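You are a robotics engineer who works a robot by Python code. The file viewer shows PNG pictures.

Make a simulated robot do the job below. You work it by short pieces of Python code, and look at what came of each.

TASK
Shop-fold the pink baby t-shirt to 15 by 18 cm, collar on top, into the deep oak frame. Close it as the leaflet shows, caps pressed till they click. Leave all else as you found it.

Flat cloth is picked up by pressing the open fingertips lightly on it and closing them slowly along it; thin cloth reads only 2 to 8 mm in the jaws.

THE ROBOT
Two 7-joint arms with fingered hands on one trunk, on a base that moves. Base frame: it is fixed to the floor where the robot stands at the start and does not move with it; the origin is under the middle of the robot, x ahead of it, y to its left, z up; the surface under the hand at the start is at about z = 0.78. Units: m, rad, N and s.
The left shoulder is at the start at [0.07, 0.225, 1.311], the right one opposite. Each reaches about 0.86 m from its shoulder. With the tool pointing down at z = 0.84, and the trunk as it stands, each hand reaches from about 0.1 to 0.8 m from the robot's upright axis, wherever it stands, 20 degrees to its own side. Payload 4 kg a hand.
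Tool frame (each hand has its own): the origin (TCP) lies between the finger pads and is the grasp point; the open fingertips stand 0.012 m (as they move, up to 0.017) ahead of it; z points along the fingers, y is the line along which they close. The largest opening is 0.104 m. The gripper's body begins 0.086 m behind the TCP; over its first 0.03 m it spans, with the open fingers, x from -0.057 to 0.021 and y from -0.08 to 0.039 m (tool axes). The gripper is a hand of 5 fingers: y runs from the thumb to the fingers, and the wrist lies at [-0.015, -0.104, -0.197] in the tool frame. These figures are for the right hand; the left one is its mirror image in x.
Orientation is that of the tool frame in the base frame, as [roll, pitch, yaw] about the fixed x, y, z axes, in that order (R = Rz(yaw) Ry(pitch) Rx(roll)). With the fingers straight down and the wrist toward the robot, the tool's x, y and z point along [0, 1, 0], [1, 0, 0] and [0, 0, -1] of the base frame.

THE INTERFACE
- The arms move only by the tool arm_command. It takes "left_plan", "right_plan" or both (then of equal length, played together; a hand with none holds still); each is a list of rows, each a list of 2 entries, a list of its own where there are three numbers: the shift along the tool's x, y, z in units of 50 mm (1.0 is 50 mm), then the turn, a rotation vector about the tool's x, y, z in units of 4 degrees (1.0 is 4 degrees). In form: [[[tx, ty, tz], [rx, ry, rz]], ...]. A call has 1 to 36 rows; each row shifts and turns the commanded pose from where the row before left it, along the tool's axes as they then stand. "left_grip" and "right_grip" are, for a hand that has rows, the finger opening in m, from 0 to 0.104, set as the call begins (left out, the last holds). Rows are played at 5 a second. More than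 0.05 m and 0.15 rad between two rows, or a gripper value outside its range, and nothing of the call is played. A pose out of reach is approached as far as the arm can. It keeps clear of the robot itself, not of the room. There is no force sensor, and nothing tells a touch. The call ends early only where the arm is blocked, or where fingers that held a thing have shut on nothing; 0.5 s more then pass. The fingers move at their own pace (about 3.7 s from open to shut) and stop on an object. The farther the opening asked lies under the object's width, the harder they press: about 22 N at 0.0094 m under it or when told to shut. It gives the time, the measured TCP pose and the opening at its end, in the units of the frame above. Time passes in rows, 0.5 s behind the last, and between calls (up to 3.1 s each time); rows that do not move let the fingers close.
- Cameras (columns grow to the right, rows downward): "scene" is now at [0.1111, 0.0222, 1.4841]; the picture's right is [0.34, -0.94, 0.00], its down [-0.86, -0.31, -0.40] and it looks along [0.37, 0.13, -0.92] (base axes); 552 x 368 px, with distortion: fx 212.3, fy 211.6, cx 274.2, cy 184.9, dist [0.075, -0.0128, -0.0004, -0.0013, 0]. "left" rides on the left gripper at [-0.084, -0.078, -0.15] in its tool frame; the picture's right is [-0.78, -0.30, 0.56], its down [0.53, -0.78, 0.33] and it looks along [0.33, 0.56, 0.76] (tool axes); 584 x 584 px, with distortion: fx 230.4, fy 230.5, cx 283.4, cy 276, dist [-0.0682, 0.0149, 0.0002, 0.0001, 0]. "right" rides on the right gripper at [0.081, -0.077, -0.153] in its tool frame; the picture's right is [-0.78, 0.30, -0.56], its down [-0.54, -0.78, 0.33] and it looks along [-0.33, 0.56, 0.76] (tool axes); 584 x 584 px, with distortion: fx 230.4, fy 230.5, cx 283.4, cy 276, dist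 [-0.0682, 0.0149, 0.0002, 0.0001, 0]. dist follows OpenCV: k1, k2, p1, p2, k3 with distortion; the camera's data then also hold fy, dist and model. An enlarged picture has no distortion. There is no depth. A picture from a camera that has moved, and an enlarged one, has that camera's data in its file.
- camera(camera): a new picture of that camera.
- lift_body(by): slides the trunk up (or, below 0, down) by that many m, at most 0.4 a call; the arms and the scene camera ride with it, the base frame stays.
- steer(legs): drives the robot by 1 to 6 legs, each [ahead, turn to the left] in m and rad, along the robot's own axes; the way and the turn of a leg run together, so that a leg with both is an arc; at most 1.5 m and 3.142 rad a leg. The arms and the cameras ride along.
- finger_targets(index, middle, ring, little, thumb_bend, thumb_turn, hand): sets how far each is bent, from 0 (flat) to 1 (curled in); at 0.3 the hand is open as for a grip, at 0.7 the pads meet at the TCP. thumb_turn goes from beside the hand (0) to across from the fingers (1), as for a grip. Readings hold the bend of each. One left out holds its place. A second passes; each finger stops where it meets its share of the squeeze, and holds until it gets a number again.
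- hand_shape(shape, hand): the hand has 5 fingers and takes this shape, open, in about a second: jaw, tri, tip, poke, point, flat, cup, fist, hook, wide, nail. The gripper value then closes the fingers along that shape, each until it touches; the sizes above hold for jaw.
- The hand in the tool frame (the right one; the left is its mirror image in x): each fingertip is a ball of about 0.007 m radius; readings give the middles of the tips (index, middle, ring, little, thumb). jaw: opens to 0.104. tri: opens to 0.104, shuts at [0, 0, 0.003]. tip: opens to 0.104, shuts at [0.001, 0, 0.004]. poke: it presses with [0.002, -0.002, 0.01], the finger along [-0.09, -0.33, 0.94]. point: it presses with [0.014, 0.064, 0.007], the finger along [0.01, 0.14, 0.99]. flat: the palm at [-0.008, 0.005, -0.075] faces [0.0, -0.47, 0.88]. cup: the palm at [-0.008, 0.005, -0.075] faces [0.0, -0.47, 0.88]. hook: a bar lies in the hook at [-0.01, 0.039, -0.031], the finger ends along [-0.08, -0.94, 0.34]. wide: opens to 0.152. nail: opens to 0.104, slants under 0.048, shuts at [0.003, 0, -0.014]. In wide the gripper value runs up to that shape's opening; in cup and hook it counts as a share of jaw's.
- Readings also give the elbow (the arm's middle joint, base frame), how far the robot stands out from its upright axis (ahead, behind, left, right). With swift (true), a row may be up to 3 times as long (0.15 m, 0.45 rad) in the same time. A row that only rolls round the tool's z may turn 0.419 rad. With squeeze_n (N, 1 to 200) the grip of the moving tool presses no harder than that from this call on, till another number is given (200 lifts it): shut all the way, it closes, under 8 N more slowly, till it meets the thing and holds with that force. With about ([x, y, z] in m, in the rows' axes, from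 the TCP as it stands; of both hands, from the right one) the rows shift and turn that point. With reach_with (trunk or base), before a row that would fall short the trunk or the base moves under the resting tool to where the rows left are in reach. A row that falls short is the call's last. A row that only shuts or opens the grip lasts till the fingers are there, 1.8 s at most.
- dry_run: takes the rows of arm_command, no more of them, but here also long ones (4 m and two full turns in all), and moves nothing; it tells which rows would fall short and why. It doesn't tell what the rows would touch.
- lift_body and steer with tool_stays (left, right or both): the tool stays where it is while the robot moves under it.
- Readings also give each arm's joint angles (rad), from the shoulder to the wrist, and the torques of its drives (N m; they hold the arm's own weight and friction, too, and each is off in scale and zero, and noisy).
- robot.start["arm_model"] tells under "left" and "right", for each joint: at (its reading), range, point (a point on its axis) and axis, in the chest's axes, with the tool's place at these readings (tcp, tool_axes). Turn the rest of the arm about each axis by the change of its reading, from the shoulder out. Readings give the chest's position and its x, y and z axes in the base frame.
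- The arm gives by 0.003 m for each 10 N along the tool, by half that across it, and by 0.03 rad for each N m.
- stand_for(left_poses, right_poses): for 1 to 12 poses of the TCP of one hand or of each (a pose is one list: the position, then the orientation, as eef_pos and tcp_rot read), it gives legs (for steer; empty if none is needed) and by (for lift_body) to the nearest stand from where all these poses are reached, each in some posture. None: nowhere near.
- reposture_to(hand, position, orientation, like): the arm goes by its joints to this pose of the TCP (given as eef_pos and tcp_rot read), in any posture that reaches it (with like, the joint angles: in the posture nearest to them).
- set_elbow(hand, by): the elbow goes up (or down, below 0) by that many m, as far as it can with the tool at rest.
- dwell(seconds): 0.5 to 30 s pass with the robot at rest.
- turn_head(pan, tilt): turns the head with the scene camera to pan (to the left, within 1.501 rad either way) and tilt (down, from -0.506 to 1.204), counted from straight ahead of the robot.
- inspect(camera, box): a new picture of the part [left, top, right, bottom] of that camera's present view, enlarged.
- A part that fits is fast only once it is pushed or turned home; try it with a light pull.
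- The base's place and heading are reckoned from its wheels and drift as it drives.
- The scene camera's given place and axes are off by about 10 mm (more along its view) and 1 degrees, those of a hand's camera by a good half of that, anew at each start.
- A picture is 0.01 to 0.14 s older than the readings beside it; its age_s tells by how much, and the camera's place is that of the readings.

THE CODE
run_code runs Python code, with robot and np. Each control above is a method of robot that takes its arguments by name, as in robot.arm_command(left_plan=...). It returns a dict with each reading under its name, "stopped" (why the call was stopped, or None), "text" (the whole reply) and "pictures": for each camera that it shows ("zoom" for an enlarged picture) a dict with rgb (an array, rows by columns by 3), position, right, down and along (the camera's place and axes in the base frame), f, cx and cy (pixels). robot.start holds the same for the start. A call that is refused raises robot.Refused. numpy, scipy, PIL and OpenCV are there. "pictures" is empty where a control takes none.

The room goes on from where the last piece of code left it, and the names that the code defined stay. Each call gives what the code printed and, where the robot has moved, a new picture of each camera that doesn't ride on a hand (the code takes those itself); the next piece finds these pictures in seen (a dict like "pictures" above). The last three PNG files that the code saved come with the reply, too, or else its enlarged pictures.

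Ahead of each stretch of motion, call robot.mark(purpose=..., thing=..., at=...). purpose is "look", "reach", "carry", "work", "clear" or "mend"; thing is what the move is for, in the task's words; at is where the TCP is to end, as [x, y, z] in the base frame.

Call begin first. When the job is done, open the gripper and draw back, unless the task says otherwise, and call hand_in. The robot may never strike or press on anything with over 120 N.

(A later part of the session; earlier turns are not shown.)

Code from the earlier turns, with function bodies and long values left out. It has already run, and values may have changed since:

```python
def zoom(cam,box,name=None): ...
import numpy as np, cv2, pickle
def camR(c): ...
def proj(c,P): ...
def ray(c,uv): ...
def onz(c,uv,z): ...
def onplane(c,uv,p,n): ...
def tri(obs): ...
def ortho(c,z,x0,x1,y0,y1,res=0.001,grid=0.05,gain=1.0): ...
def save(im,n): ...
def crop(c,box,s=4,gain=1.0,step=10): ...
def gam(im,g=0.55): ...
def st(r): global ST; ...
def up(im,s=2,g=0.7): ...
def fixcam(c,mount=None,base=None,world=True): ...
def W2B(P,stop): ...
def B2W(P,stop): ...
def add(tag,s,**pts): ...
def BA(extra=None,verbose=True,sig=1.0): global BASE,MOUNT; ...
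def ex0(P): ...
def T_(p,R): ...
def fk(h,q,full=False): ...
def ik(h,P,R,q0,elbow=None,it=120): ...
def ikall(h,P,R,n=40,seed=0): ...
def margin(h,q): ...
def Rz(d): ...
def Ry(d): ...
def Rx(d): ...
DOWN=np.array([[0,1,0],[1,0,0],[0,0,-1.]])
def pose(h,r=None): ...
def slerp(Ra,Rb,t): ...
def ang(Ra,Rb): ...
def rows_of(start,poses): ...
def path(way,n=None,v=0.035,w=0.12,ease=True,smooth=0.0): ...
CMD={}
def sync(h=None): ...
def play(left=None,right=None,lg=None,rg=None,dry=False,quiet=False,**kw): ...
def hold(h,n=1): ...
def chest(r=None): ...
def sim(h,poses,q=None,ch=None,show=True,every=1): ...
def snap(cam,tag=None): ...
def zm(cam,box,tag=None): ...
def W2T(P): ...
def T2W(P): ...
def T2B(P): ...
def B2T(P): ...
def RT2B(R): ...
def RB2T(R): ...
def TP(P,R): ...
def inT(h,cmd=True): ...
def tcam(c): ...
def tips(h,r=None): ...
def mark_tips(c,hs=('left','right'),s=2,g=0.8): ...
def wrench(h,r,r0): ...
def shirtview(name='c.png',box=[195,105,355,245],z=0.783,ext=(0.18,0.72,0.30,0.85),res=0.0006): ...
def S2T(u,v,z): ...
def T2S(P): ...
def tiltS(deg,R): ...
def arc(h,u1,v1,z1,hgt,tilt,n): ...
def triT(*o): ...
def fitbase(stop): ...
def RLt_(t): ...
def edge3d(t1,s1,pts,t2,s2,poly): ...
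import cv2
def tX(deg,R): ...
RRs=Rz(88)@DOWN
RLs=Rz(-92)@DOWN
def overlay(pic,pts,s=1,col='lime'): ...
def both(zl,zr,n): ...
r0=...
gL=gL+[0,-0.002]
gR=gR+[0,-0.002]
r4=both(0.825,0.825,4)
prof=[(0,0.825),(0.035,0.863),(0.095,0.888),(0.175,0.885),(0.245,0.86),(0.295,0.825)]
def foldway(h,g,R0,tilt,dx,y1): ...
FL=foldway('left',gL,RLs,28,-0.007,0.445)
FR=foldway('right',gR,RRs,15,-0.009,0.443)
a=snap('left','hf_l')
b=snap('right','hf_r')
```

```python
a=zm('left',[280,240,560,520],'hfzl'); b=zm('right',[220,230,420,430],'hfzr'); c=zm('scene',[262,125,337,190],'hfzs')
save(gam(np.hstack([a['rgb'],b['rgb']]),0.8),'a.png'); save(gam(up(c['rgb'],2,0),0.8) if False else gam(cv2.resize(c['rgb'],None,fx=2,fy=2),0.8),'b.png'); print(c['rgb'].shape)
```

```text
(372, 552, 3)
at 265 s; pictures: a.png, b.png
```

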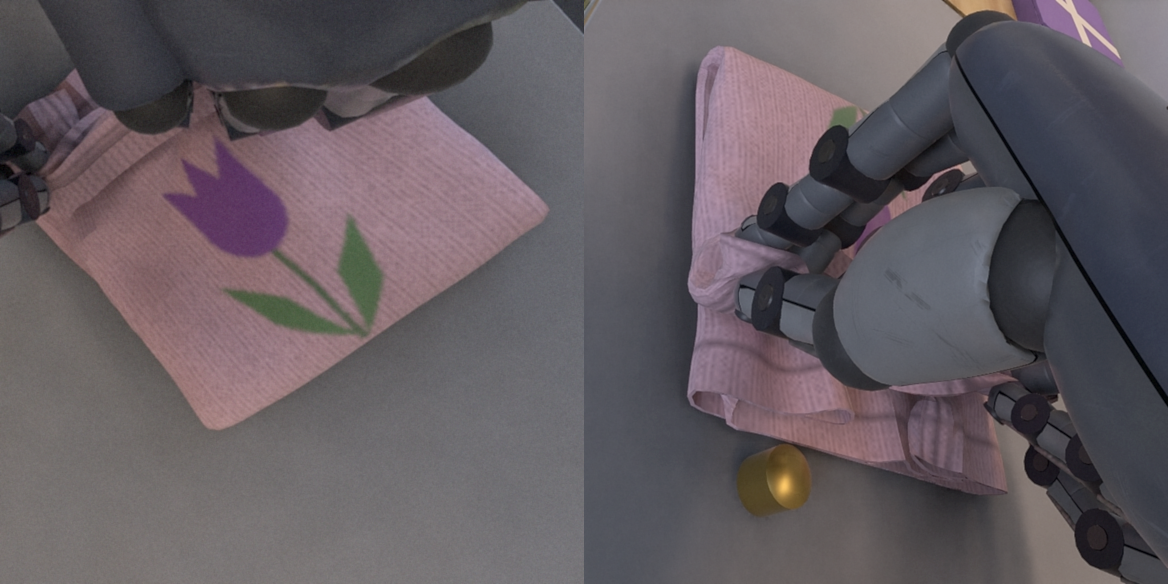

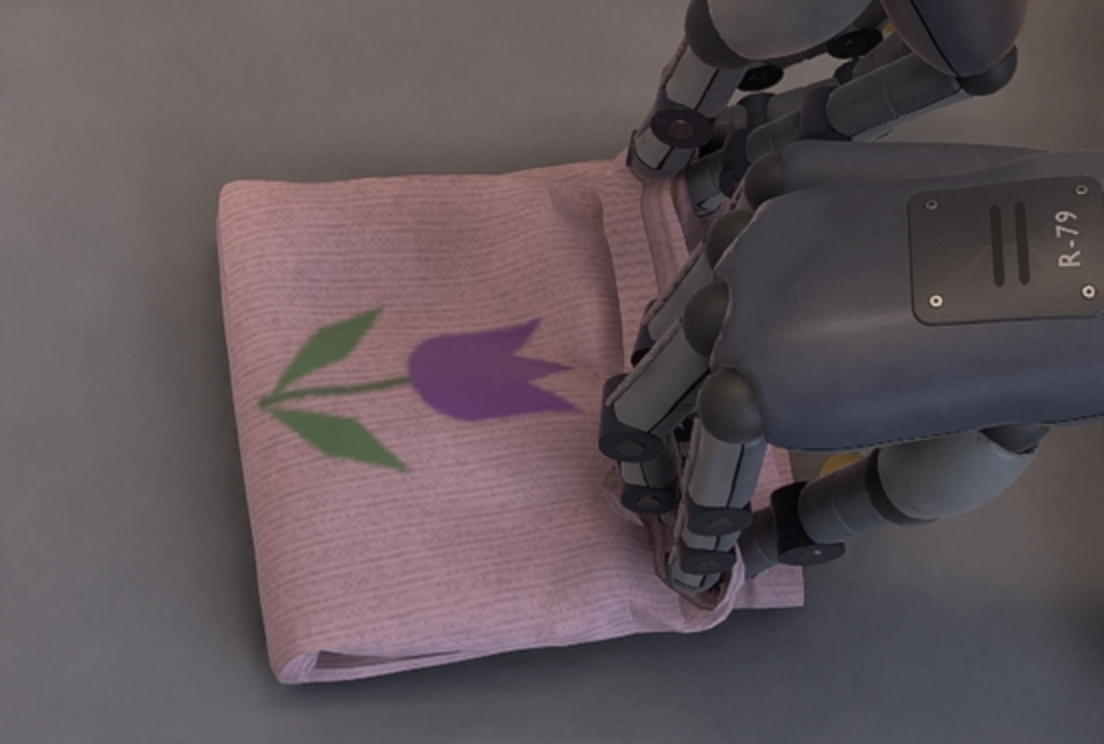

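```python
print('tulip base',triT(('hfzs',2,(262,405)),('hfzl',1,(366,334))))
print('tulip tip mid',triT(('hfzs',2,(571,368)),('hfzl',1,(182,158))))
print('leaf far',triT(('hfzs',2,(383,309)),('hfzl',1,(224,290))))
print('leaf near',triT(('hfzs',2,(410,470)),('hfzl',1,(351,214))))
print('fold far corner',triT(('hfzs',2,(224,186)),('hfzl',1,(213,428))))
print('fold near corner',triT(('hfzs',2,(283,674)),('hfzl',1,(547,210)),('hfzr',1,(720-584,48))))
cr=tcam('hfzr')
for n,uv,z in [('hem near',(690-584,404),0.784),('hem mid',(735-584,430),0.781),('hem far',(1005-584,492),0.782),('capA top',(788-584,478),0.793)]:
    print(n,onz(cr,uv,z).round(4))
```

```text
tulip base (array([0.3188, 0.5569, 0.8081]), [0.0002, 0.0002])
tulip tip mid (array([0.3358, 0.4738, 0.8037]), [0.0002, 0.0002])
leaf far (array([0.3522, 0.5252, 0.8047]), [0.0001, 0.0001])
leaf near (array([0.299 , 0.5171, 0.811 ]), [0.0003, 0.0003])
fold far corner (array([0.3882, 0.57  , 0.8073]), [0.0008, 0.0008])
fold near corner (array([0.2481, 0.5488, 0.7969]), [0.0022, 0.0006, 0.0021])
hem near [0.278 0.412 0.784]
hem mid [0.2969 0.4116 0.781 ]
hem far [0.4274 0.4312 0.782 ]
capA top [0.3098 0.3994 0.793 ]
at 265 s; pictures: none, as the robot has not moved
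```

```python
eL=np.array([0.402,0.449,0.814]); eR=np.array([0.284,0.431,0.814])
def tA(t,R,a=9): return Rz(a)@Rx(t)@R
robot.mark(purpose='work',thing='lay the collar half down',at=list(T2B(eR)))
r=play(left=path([CMD['left'],TP(eL,tA(30,RLs,6))],n=4),right=path([CMD['right'],TP(eR,tA(17,RRs,6))],n=4))
r=play(left=path([CMD['left'],TP(eL+[0,0,0.001],tA(14,RLs,6))],n=6),right=path([CMD['right'],TP(eR+[0,0,0.001],tA(10,RRs,6))],n=6),lg=0.036,rg=0.036)
a=zm('left',[240,200,560,520],'hfzl'); b=zm('right',[220,230,420,430],'hfzr'); c=zm('scene',[262,125,337,190],'hfzs')
save(gam(np.hstack([a['rgb'],b['rgb']]),0.8),'a.png'); save(gam(cv2.resize(c['rgb'],None,fx=2,fy=2),0.8),'b.png')
```

```text
left at [0.3733 0.4819 0.8144] err [-0.4683 -1.8786  0.4   ] rot [-0.12 -0.22 -0.25] grip 0.0
right at [0.2584 0.4575 0.814 ] err [0.734  1.4387 0.    ] rot [ 0.03 -0.18  0.07] grip 0.0
left at [0.3733 0.4822 0.8154] err [-0.4683 -1.5786  0.4   ] rot [-0.1   0.07  0.13] grip 0.0356
right at [0.2584 0.4566 0.8144] err [ 0.734   0.5387 -0.6   ] rot [ 0.02 -0.06 -0.04] grip 0.0368
at 268 s; pictures: scene, a.png, b.png
```

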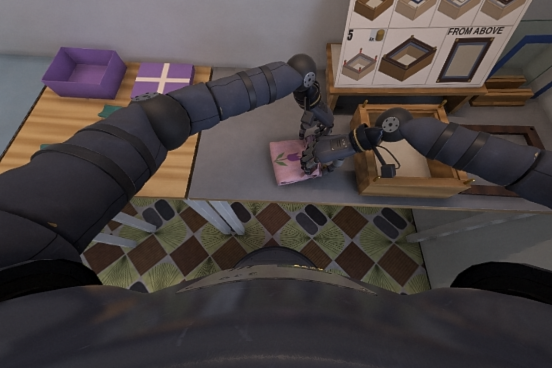

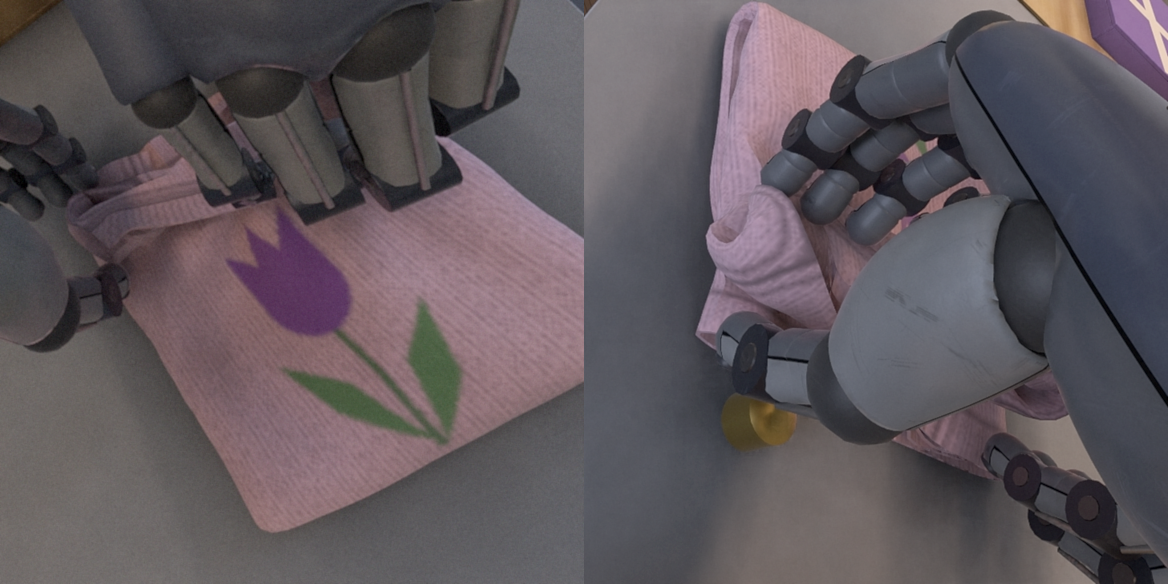

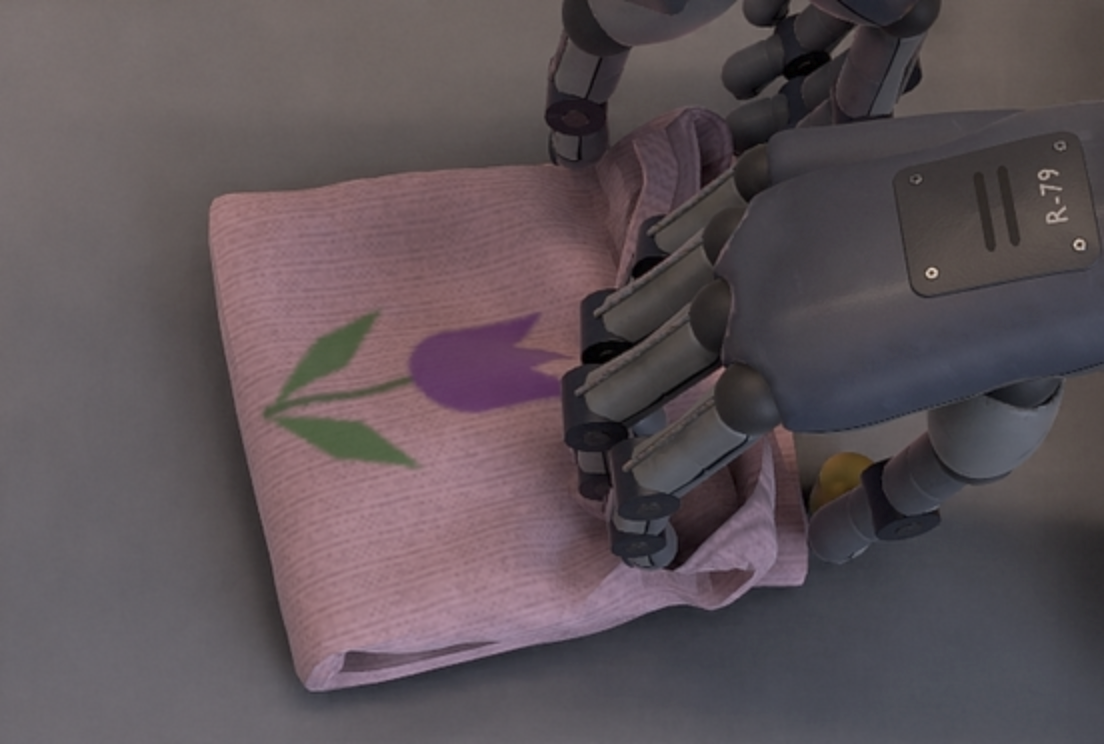

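```python
robot.mark(purpose='work',thing='brush the collar flat',at=list(T2B(np.array([0.288,0.377,0.812]))))
pl=path([CMD['left'],TP(np.array([0.398,0.440,0.812]),tA(5,RLs,6)),TP(np.array([0.402,0.415,0.809]),tA(-3,RLs,6)),TP(np.array([0.406,0.388,0.808]),tA(-8,RLs,6))],n=9)
pr=path([CMD['right'],TP(np.array([0.284,0.422,0.814]),tA(3,RRs,6)),TP(np.array([0.286,0.400,0.813]),tA(-4,RRs,6)),TP(np.array([0.288,0.376,0.811]),tA(-9,RRs,6))],n=9)
r=play(left=pl,right=pr)
a=zm('left',[240,200,560,520],'hfzl'); b=zm('right',[200,200,420,420],'hfzr'); c=zm('scene',[262,125,352,190],'hfzs')
save(gam(np.hstack([a['rgb'],b['rgb']]),0.8),'a.png'); save(gam(cv2.resize(c['rgb'],None,fx=2,fy=2),0.8),'b.png')
```

```text
left at [0.382  0.4211 0.809 ] err [-0.8099 -2.2199  1.    ] rot [-0.03  0.16  0.05] grip 0.0356
right at [0.267  0.4022 0.8106] err [ 0.7896  0.618  -0.4   ] rot [-0.1   0.01 -0.04] grip 0.037
at 270 s; pictures: scene, a.png, b.png
```

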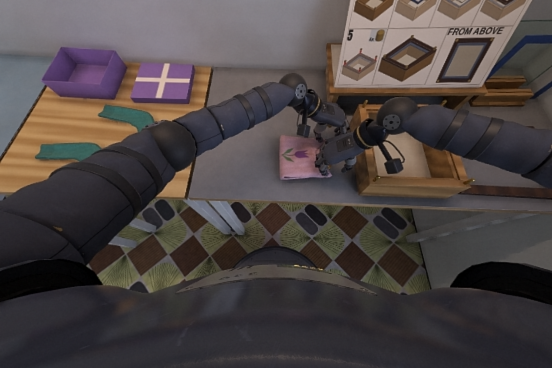

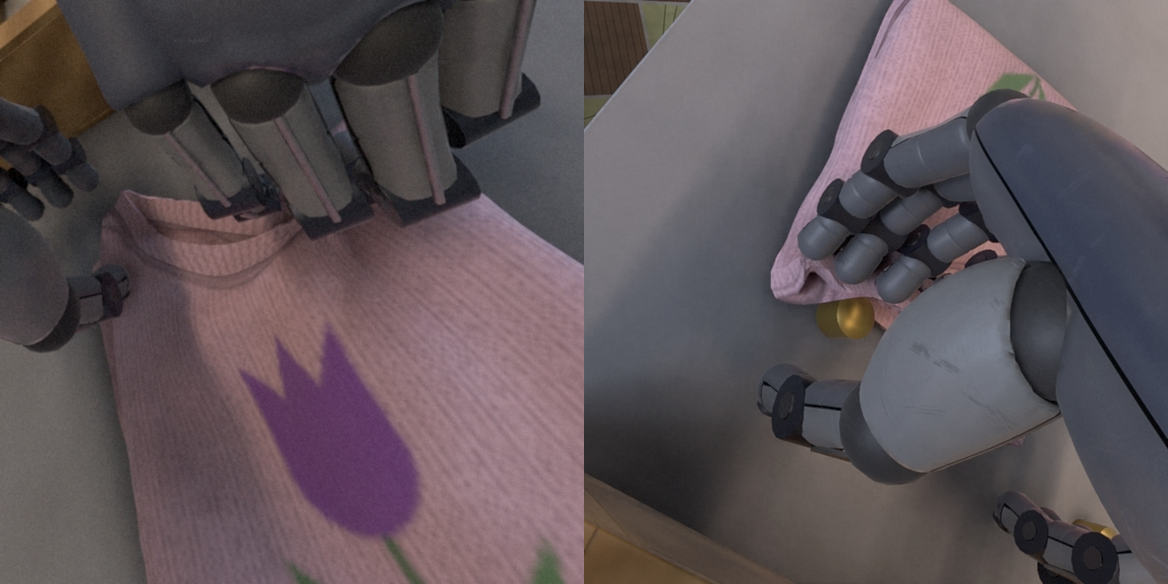

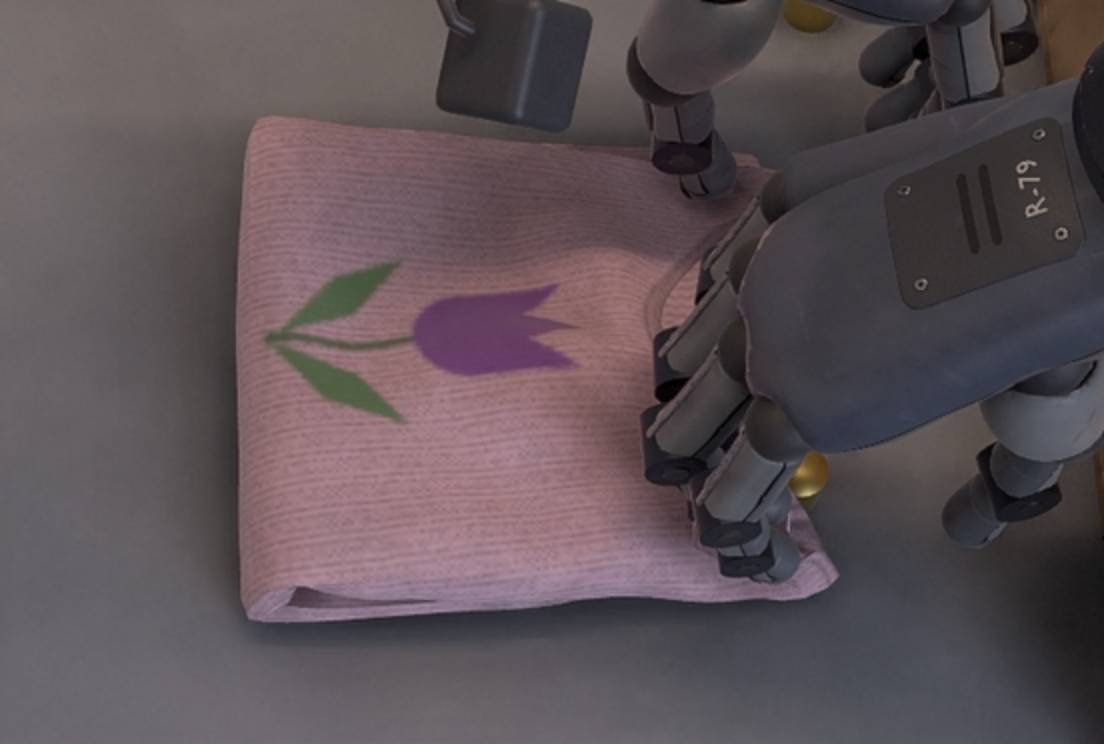

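```python
robot.mark(purpose='clear',thing='lift off the folded t-shirt',at=list(T2B(np.array([0.288,0.375,0.85]))))
pl=path([CMD['left'],TP(np.array([0.408,0.39,0.835]),tA(-8,RLs,6)),TP(np.array([0.41,0.47,0.86]),Rz(-88)@DOWN),TP(np.array([0.405,0.53,0.85]),Rz(-88)@DOWN)],n=9)
pr=path([CMD['right'],TP(np.array([0.288,0.372,0.845]),tA(-6,RRs,6))],n=3); pr=pr+[pr[-1]]*6
r=play(left=pl,right=pr)
a=snap('left','b_l'); b=zm('right',[180,180,440,440],'hfzr'); c=zm('scene',[262,125,352,190],'hfzs')
save(gam(np.hstack([a['rgb'],b['rgb']]),0.8),'a.png'); save(gam(cv2.resize(c['rgb'],None,fx=2,fy=2),0.8),'b.png')
```

```text
left at [0.3695 0.5627 0.8502] err [-0.5452 -2.0486  0.2   ] rot [-0.04  0.11  0.06] grip 0.0358
right at [0.2669 0.3981 0.8441] err [ 0.3581  0.5043 -0.9   ] rot [-0.19 -0.22 -0.02] grip 0.037
at 272 s; pictures: scene, a.png, b.png
```

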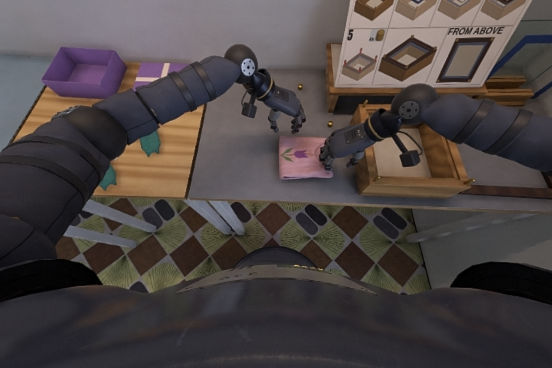

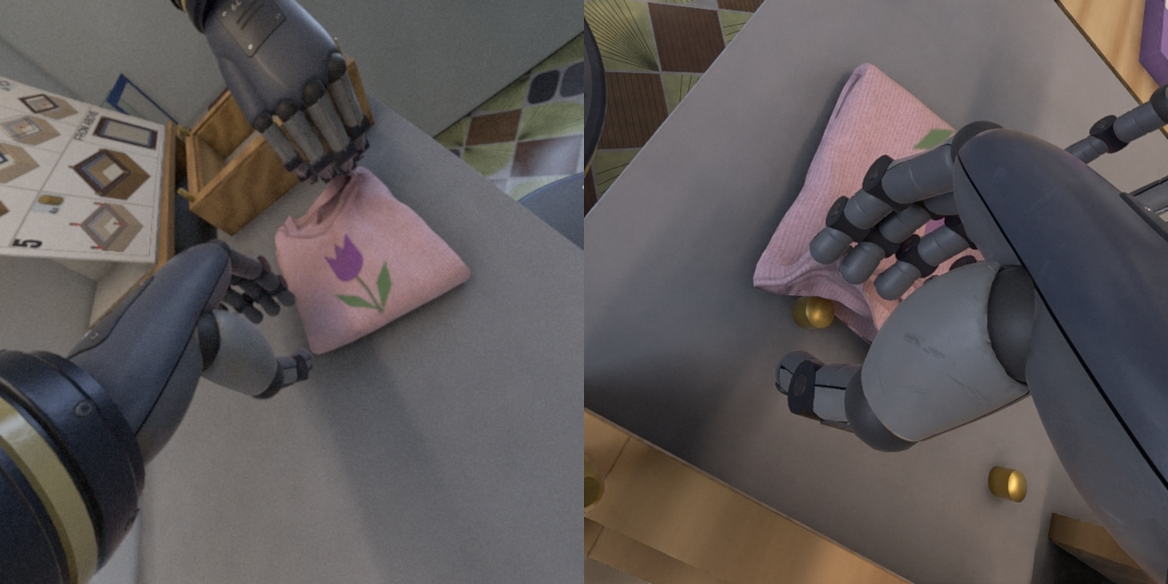

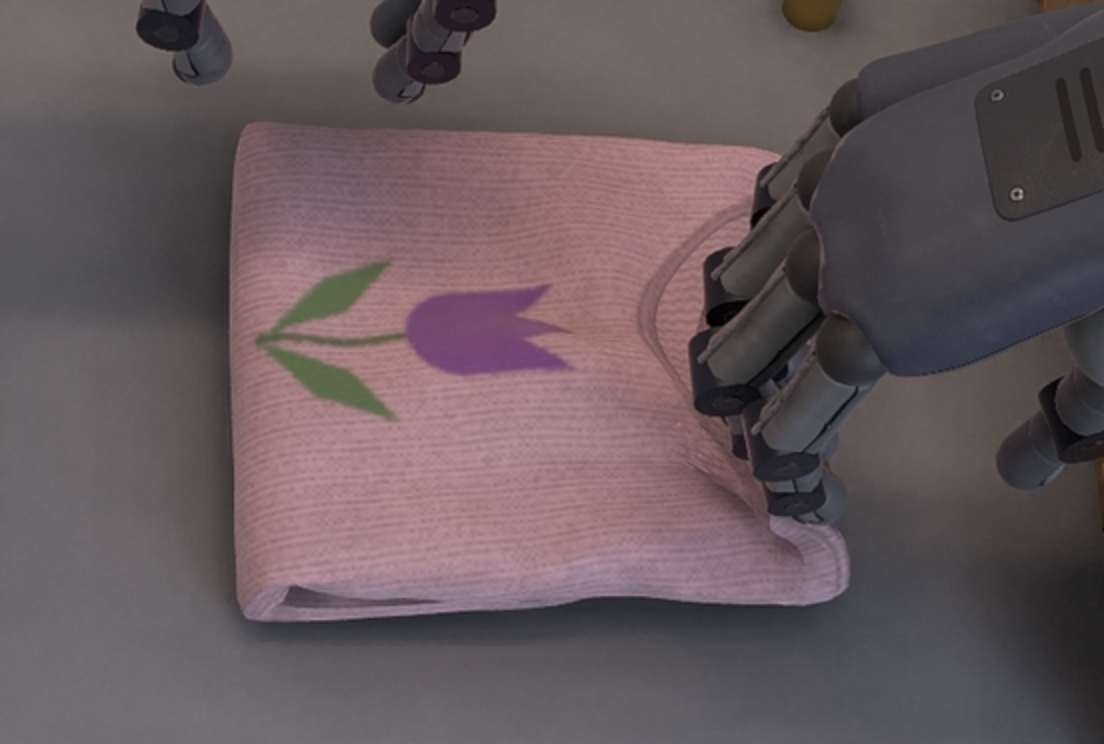

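```python
a=zm('left',[270,140,390,260],'colL'); b=zm('right',[240,250,350,360],'colR')
save(gam(np.hstack([cv2.resize(a['rgb'],(800,800)),cv2.resize(b['rgb'],(800,800))]),0.8),'a.png')
im=ortho(tcam('b_l'),0.803,0.23,0.45,0.34,0.58,res=0.0003); save(gam(im,0.8),'b.png')
```

```text
at 272 s; pictures: a.png, b.png
```

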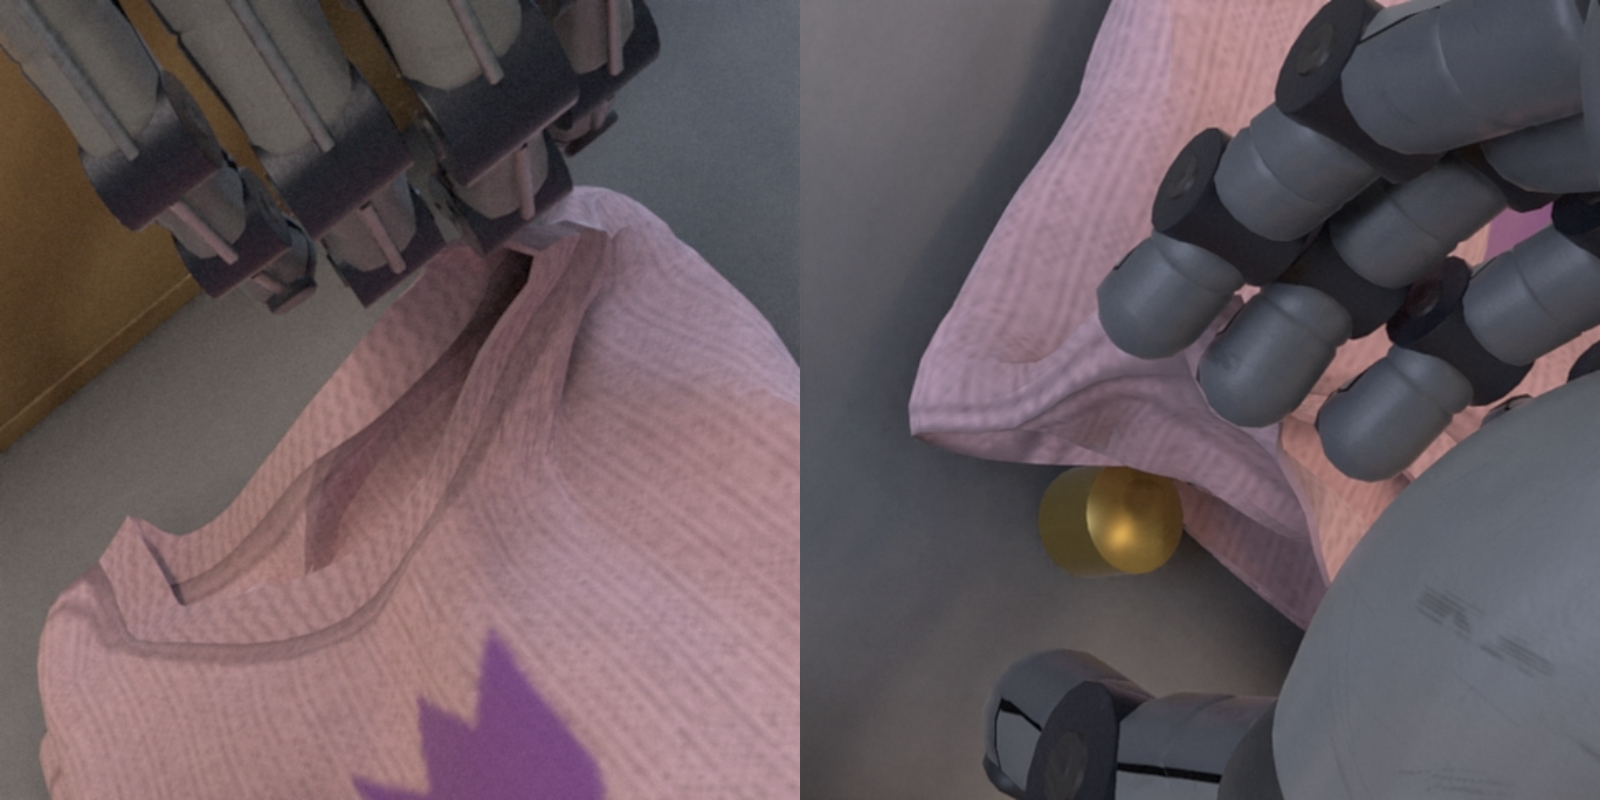

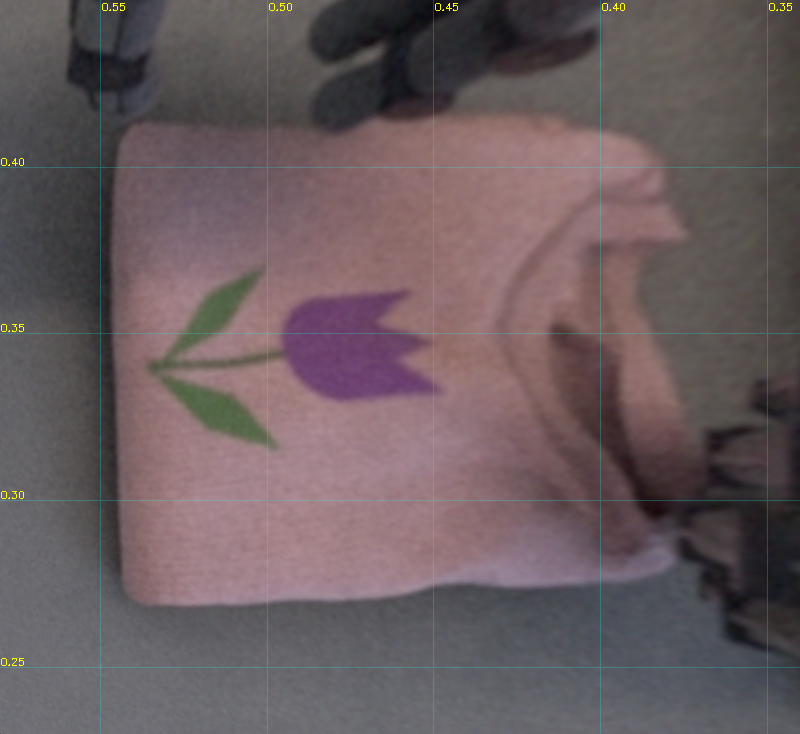

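```python
def handR(yaw,tilt=0):  # tilt>0: thumb lower than the fingers
    return Rz(yaw)@Ry(-tilt)@DOWN
print(handR(0,8)[:,1],handR(0,8)[:,2])
bL=np.array([0.392,0.527]); bR=np.array([0.286,0.524])
for yl in [-110,-120]:
    pl=path([CMD['left'],TP(np.r_[bL,0.83],handR(yl,8)),TP(np.r_[bL,0.797],handR(yl,8))],n=8)
    pr=path([CMD['right'],TP(np.array([0.27,0.45,0.86]),handR(30,0)),TP(np.r_[bR,0.83],handR(yl+90,8)),TP(np.r_[bR,0.797],handR(yl+90,8))],n=26)
    sim('left',pl,every=10); sim('right',pr,every=8)
    play(left=pl,dry=True); play(right=pr,dry=True)
print(chest()[0], B2T(chest()[0]))
```

```text
[0.9903 0.     0.1392] [ 0.1392  0.     -0.9903]
0 e0.000 [ 1.02  0.33 -1.25  1.32  1.51 -1.06 -0.82] elb [0.146 0.881 1.061] wr [0.375 0.672 1.044]
7 e0.000 [ 0.96  0.21 -1.2   0.99  1.74 -1.22 -1.45] elb [0.146 0.842 1.038] wr [0.406 0.683 0.978]
0 e0.000 [ 0.93  1.01 -1.32  1.94  1.53 -1.   -0.79] elb [0.119 0.065 1.109] wr [0.289 0.318 1.052]
8 e0.000 [ 0.77  0.99 -1.27  2.21  0.8  -0.94  0.35] elb [0.104 0.067 1.084] wr [0.209 0.358 1.056]
16 e0.000 [ 0.57  0.65 -1.23  2.27  0.12 -1.51  1.14] elb [0.106 0.149 0.993] wr [0.141 0.454 1.042]
24 e0.000 [ 0.46  0.26 -1.28  1.94 -0.29 -1.86  1.54] elb [0.088 0.264 0.933] wr [0.122 0.569 0.984]
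25 e0.000 [ 0.45  0.26 -1.29  1.92 -0.29 -1.84  1.55] elb [0.086 0.264 0.932] wr [0.122 0.569 0.978]
every row is in reach
left fingertips at the last pose, as now bent (base frame): [[0.344, 0.536, 0.797], [0.361, 0.532, 0.797], [0.377, 0.528, 0.801], [0.39, 0.524, 0.813], [0.363, 0.583, 0.791]]
every row is in reach
right fingertips at the last pose, as now bent (base frame): [[0.279, 0.549, 0.796], [0.274, 0.532, 0.796], [0.269, 0.516, 0.8], [0.266, 0.503, 0.812], [0.228, 0.556, 0.79]]
0 e0.000 [ 1.03  0.33 -1.25  1.31  1.52 -1.07 -0.83] elb [0.147 0.88  1.061] wr [0.377 0.672 1.044]
7 e0.000 [ 1.    0.12 -1.21  0.82  1.78 -1.36 -1.64] elb [0.16  0.815 1.049] wr [0.427 0.673 0.978]
0 e0.000 [ 0.93  1.01 -1.32  1.94  1.52 -0.99 -0.79] elb [0.119 0.065 1.109] wr [0.289 0.318 1.052]
8 e0.000 [ 0.75  0.97 -1.26  2.23  0.73 -0.97  0.44] elb [0.104 0.07  1.079] wr [0.202 0.364 1.056]
16 e0.000 [ 0.55  0.58 -1.23  2.25  0.05 -1.61  1.22] elb [0.106 0.167 0.981] wr [0.135 0.471 1.039]
24 e0.000 [ 0.37  0.16 -1.18  1.87 -0.41 -1.94  1.54] elb [0.062 0.295 0.917] wr [0.127 0.591 0.985]
25 e0.000 [ 0.36  0.16 -1.18  1.85 -0.41 -1.92  1.55] elb [0.06  0.294 0.916] wr [0.127 0.591 0.978]
every row is in reach
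left fingertips at the last pose, as now bent (base frame): [[0.34, 0.539, 0.797], [0.356, 0.531, 0.797], [0.371, 0.525, 0.801], [0.384, 0.518, 0.813], [0.368, 0.582, 0.791]]
every row is in reach
right fingertips at the last pose, as now bent (base frame): [[0.278, 0.545, 0.796], [0.271, 0.529, 0.796], [0.263, 0.514, 0.8], [0.257, 0.501, 0.812], [0.23, 0.561, 0.79]]
[-0.1616  0.5304  1.221 ] [-0.1277  0.5398  1.221 ]
at 272 s; pictures: scene
```

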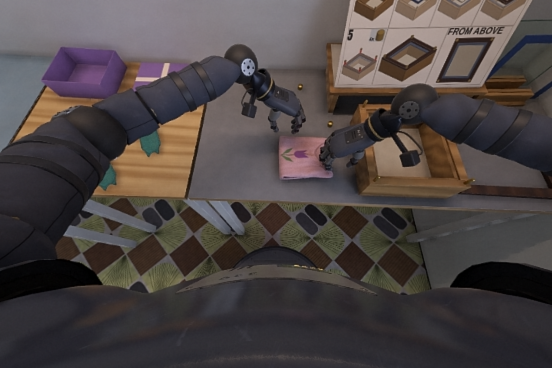

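```python
RLb=handR(-116,8); RRb=handR(-26,8)
robot.mark(purpose='reach',thing='corners of the folded t-shirt',at=list(T2B(np.r_[bR,0.832])))
pr=path([CMD['right'],TP(np.array([0.272,0.44,0.862]),handR(36,0)),TP(np.r_[bR,0.832],RRb)],n=24)
pl=path([CMD['left'],TP(np.r_[bL,0.832],RLb)],n=12); pl=pl+[pl[-1]]*12
r=play(left=pl,right=pr,lg=0.042,rg=0.042)
a=zm('left',[200,200,440,440],'shzl'); b=zm('right',[170,220,410,460],'shzr')
pl_=[np.r_[B2T(t)[:2],z] for t,z in zip(tips('left'),[0.806,0.806,0.806,0.79,0.795])]
pr_=[np.r_[B2T(t)[:2],z] for t,z in zip(tips('right'),[0.808,0.808,0.806,0.80,0.795])]
save(np.hstack([overlay(a,pl_),overlay(b,pr_)]),'a.png')
shirtview(box=[262,125,352,190],z=0.80,ext=(0.22,0.46,0.34,0.60),res=0.0003)
for h in ['left','right']: print(h,np.round([B2T(t) for t in tips(h)],4))
```

```text
left at [0.3565 0.559  0.8322] err [-0.8385 -1.6815  0.2   ] rot [-0.04 -0.11  0.28] grip 0.0414
right at [0.2528 0.5494 0.8313] err [ 0.8482  0.4929 -0.7   ] rot [ 0.04  0.11 -0.17] grip 0.0416
left [[0.3738 0.5029 0.8325]
 [0.3889 0.4957 0.8322]
 [0.4044 0.4885 0.8361]
 [0.4162 0.4818 0.8483]
 [0.404  0.5509 0.8254]]
right [[0.3154 0.5173 0.8316]
 [0.3074 0.5024 0.8308]
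 [0.3001 0.4868 0.8353]
 [0.2938 0.4743 0.8473]
 [0.2617 0.5363 0.8245]]
at 277 s; pictures: scene, a.png, c.png
```

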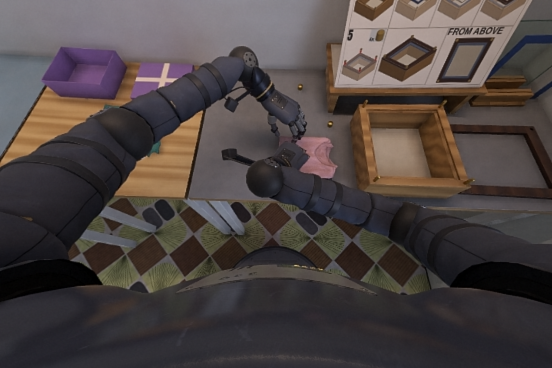

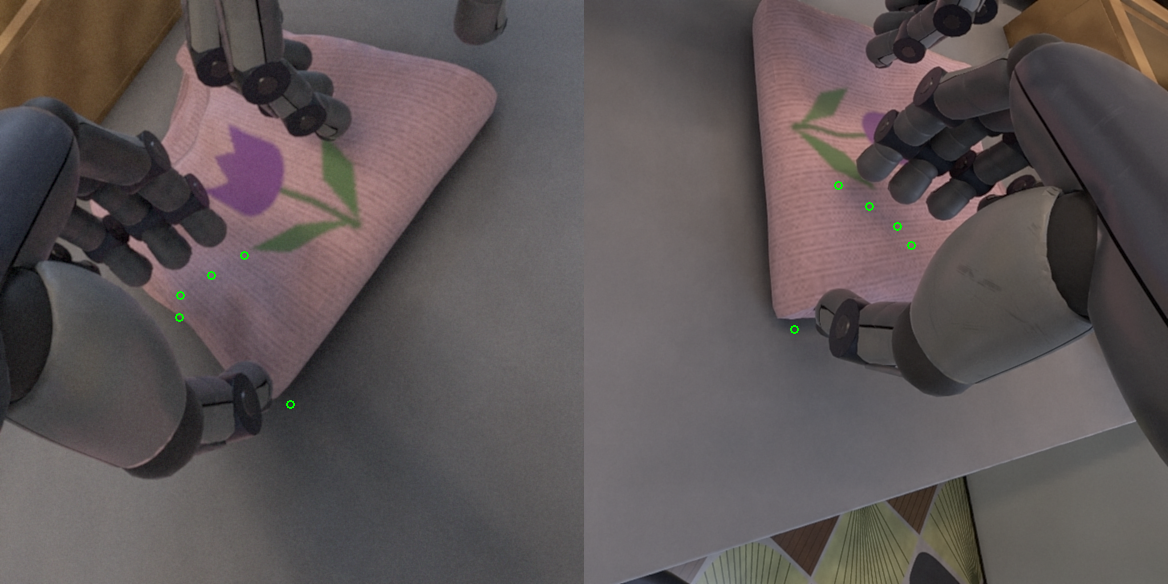

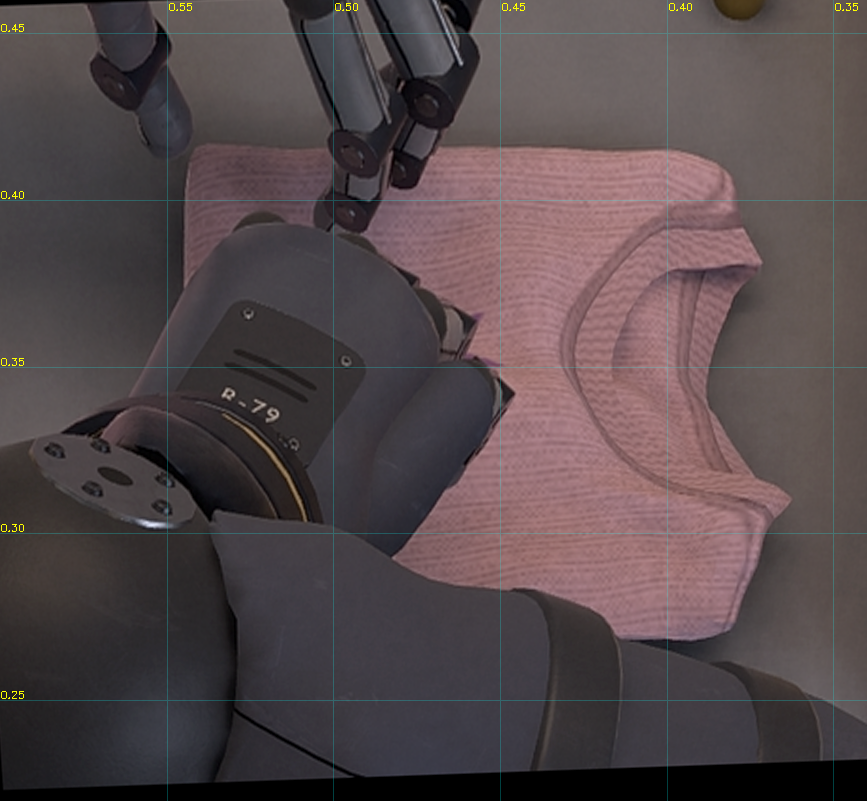

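```python
gL=bL+[0.001,0.001]; gR=bR+[-0.001,-0.001]; RLp=RLb; RRp=RRb
r0=both(0.815,0.815,3)
r1=both(0.799,0.799,3)
for h in ['left','right']: print(h,wrench(h,r1,r0).round(1),inT(h,False)[0].round(4),np.round([B2T(t)[2] for t in tips(h)],4))
a=zm('left',[220,200,440,420],'shzl'); b=zm('right',[170,220,390,440],'shzr')
save(gam(np.hstack([a['rgb'],b['rgb']]),0.8),'a.png')
```

```text
left at [0.3577 0.5601 0.8154] err [-0.5522 -1.6609  0.4   ] rot [ 0.   -0.    0.22] grip 0.0414
right at [0.2525 0.5482 0.8139] err [ 1.4619  0.3723 -1.1   ] rot [-0.11  0.04 -0.17] grip 0.0416
left at [0.3574 0.5603 0.8   ] err [-0.8522 -1.4609  1.    ] rot [-0.04 -0.11  0.28] grip 0.0414
right at [0.2521 0.5485 0.7988] err [ 1.0619  0.6723 -0.2   ] rot [ 0.    0.   -0.17] grip 0.0418
left [0.2 0.8 1.5] [0.392  0.5266 0.8   ] [0.8003 0.8    0.8039 0.8161 0.7932]
right [-0.5  0.6  1.4] [0.2861 0.5236 0.7988] [0.7992 0.7983 0.8029 0.8149 0.792 ]
at 279 s; pictures: scene, a.png
```

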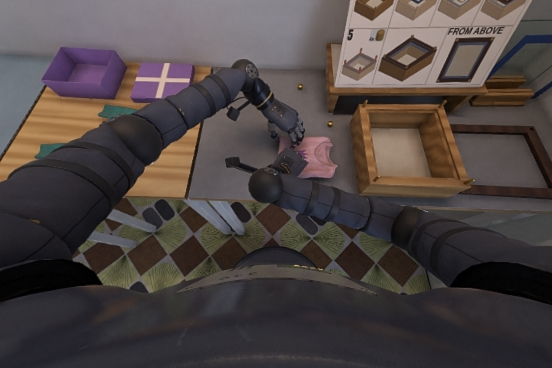

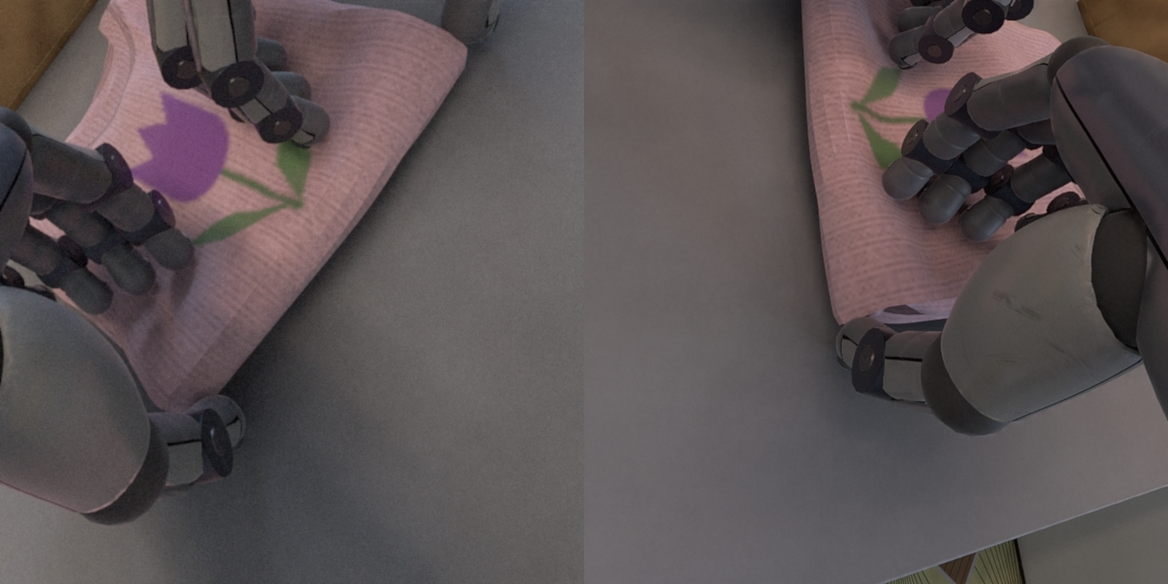

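```python
robot.mark(purpose='work',thing='pinch the corners of the folded t-shirt',at=list(T2B(np.r_[gR,0.797])))
pl=[TP(np.r_[gL,0.796],RLp)]*10; pr=[TP(np.r_[gR,0.7965],RRp)]*10
r3=play(left=pl,right=pr,lg=0,rg=0,squeeze_n=10)
for h in ['left','right']: print(h,wrench(h,r3,r0).round(1),inT(h,False)[0].round(4),np.round([B2T(t)[2] for t in tips(h)],4))
a=zm('left',[220,200,440,420],'shzl'); b=zm('right',[170,220,390,440],'shzr')
save(gam(np.hstack([a['rgb'],b['rgb']]),0.8),'a.png')
```

```text
left at [0.3565 0.5591 0.7985] err [-1.7522 -2.6609  2.5   ] rot [-0.25 -0.02  0.16] grip 0.0018
right at [0.2531 0.5483 0.7982] err [2.0619 0.4723 1.7   ] rot [ 0.   -0.31 -0.06] grip 0.0
left [-2.3 -0.6  5.1] [0.391  0.5255 0.7985] [0.7952 0.7958 0.7992 0.8107 0.7946]
right [ 2.2 -0.4  5.2] [0.2871 0.5233 0.7982] [0.7947 0.796  0.7978 0.8108 0.7934]
at 284 s; pictures: scene, a.png
```

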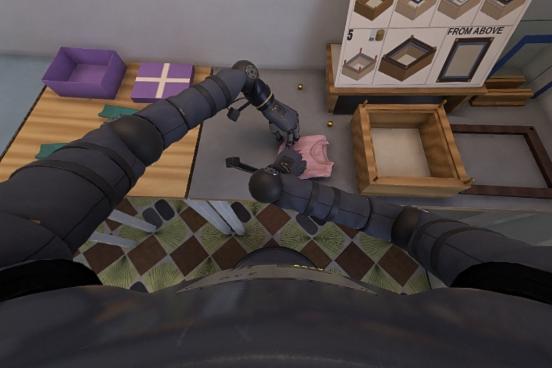

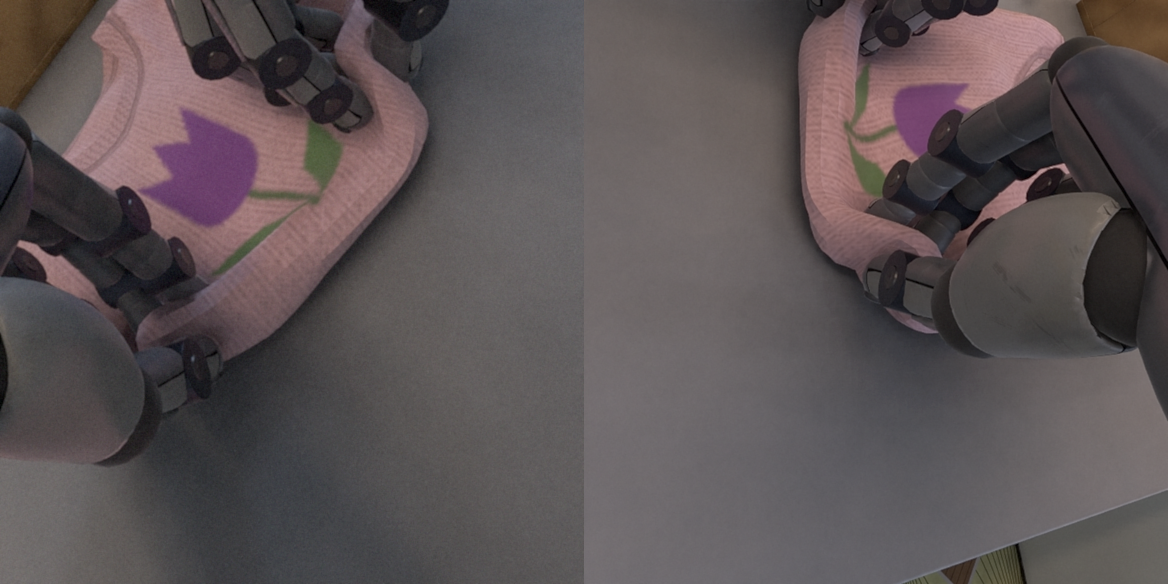

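```python
robot.mark(purpose='carry',thing='folded t-shirt to the oak frame',at=list(T2B(np.array([0.29,0.13,0.83]))))
gL=gL+[0.002,-0.003]; gR=gR+[-0.002,-0.003]
r4=both(0.845,0.845,5)
a=snap('left'); b=snap('right')
save(gam(np.hstack([a['rgb'],b['rgb']]),0.8),'a.png')
```

```text
left at [0.3595 0.5577 0.845 ] err [-0.9939 -1.237   0.    ] rot [ 0.   -0.    0.22] grip 0.0014
right at [0.2511 0.5452 0.8447] err [ 1.8064  0.5278 -0.3   ] rot [ 0.11 -0.04 -0.11] grip 0.0
at 285 s; pictures: scene, a.png
```

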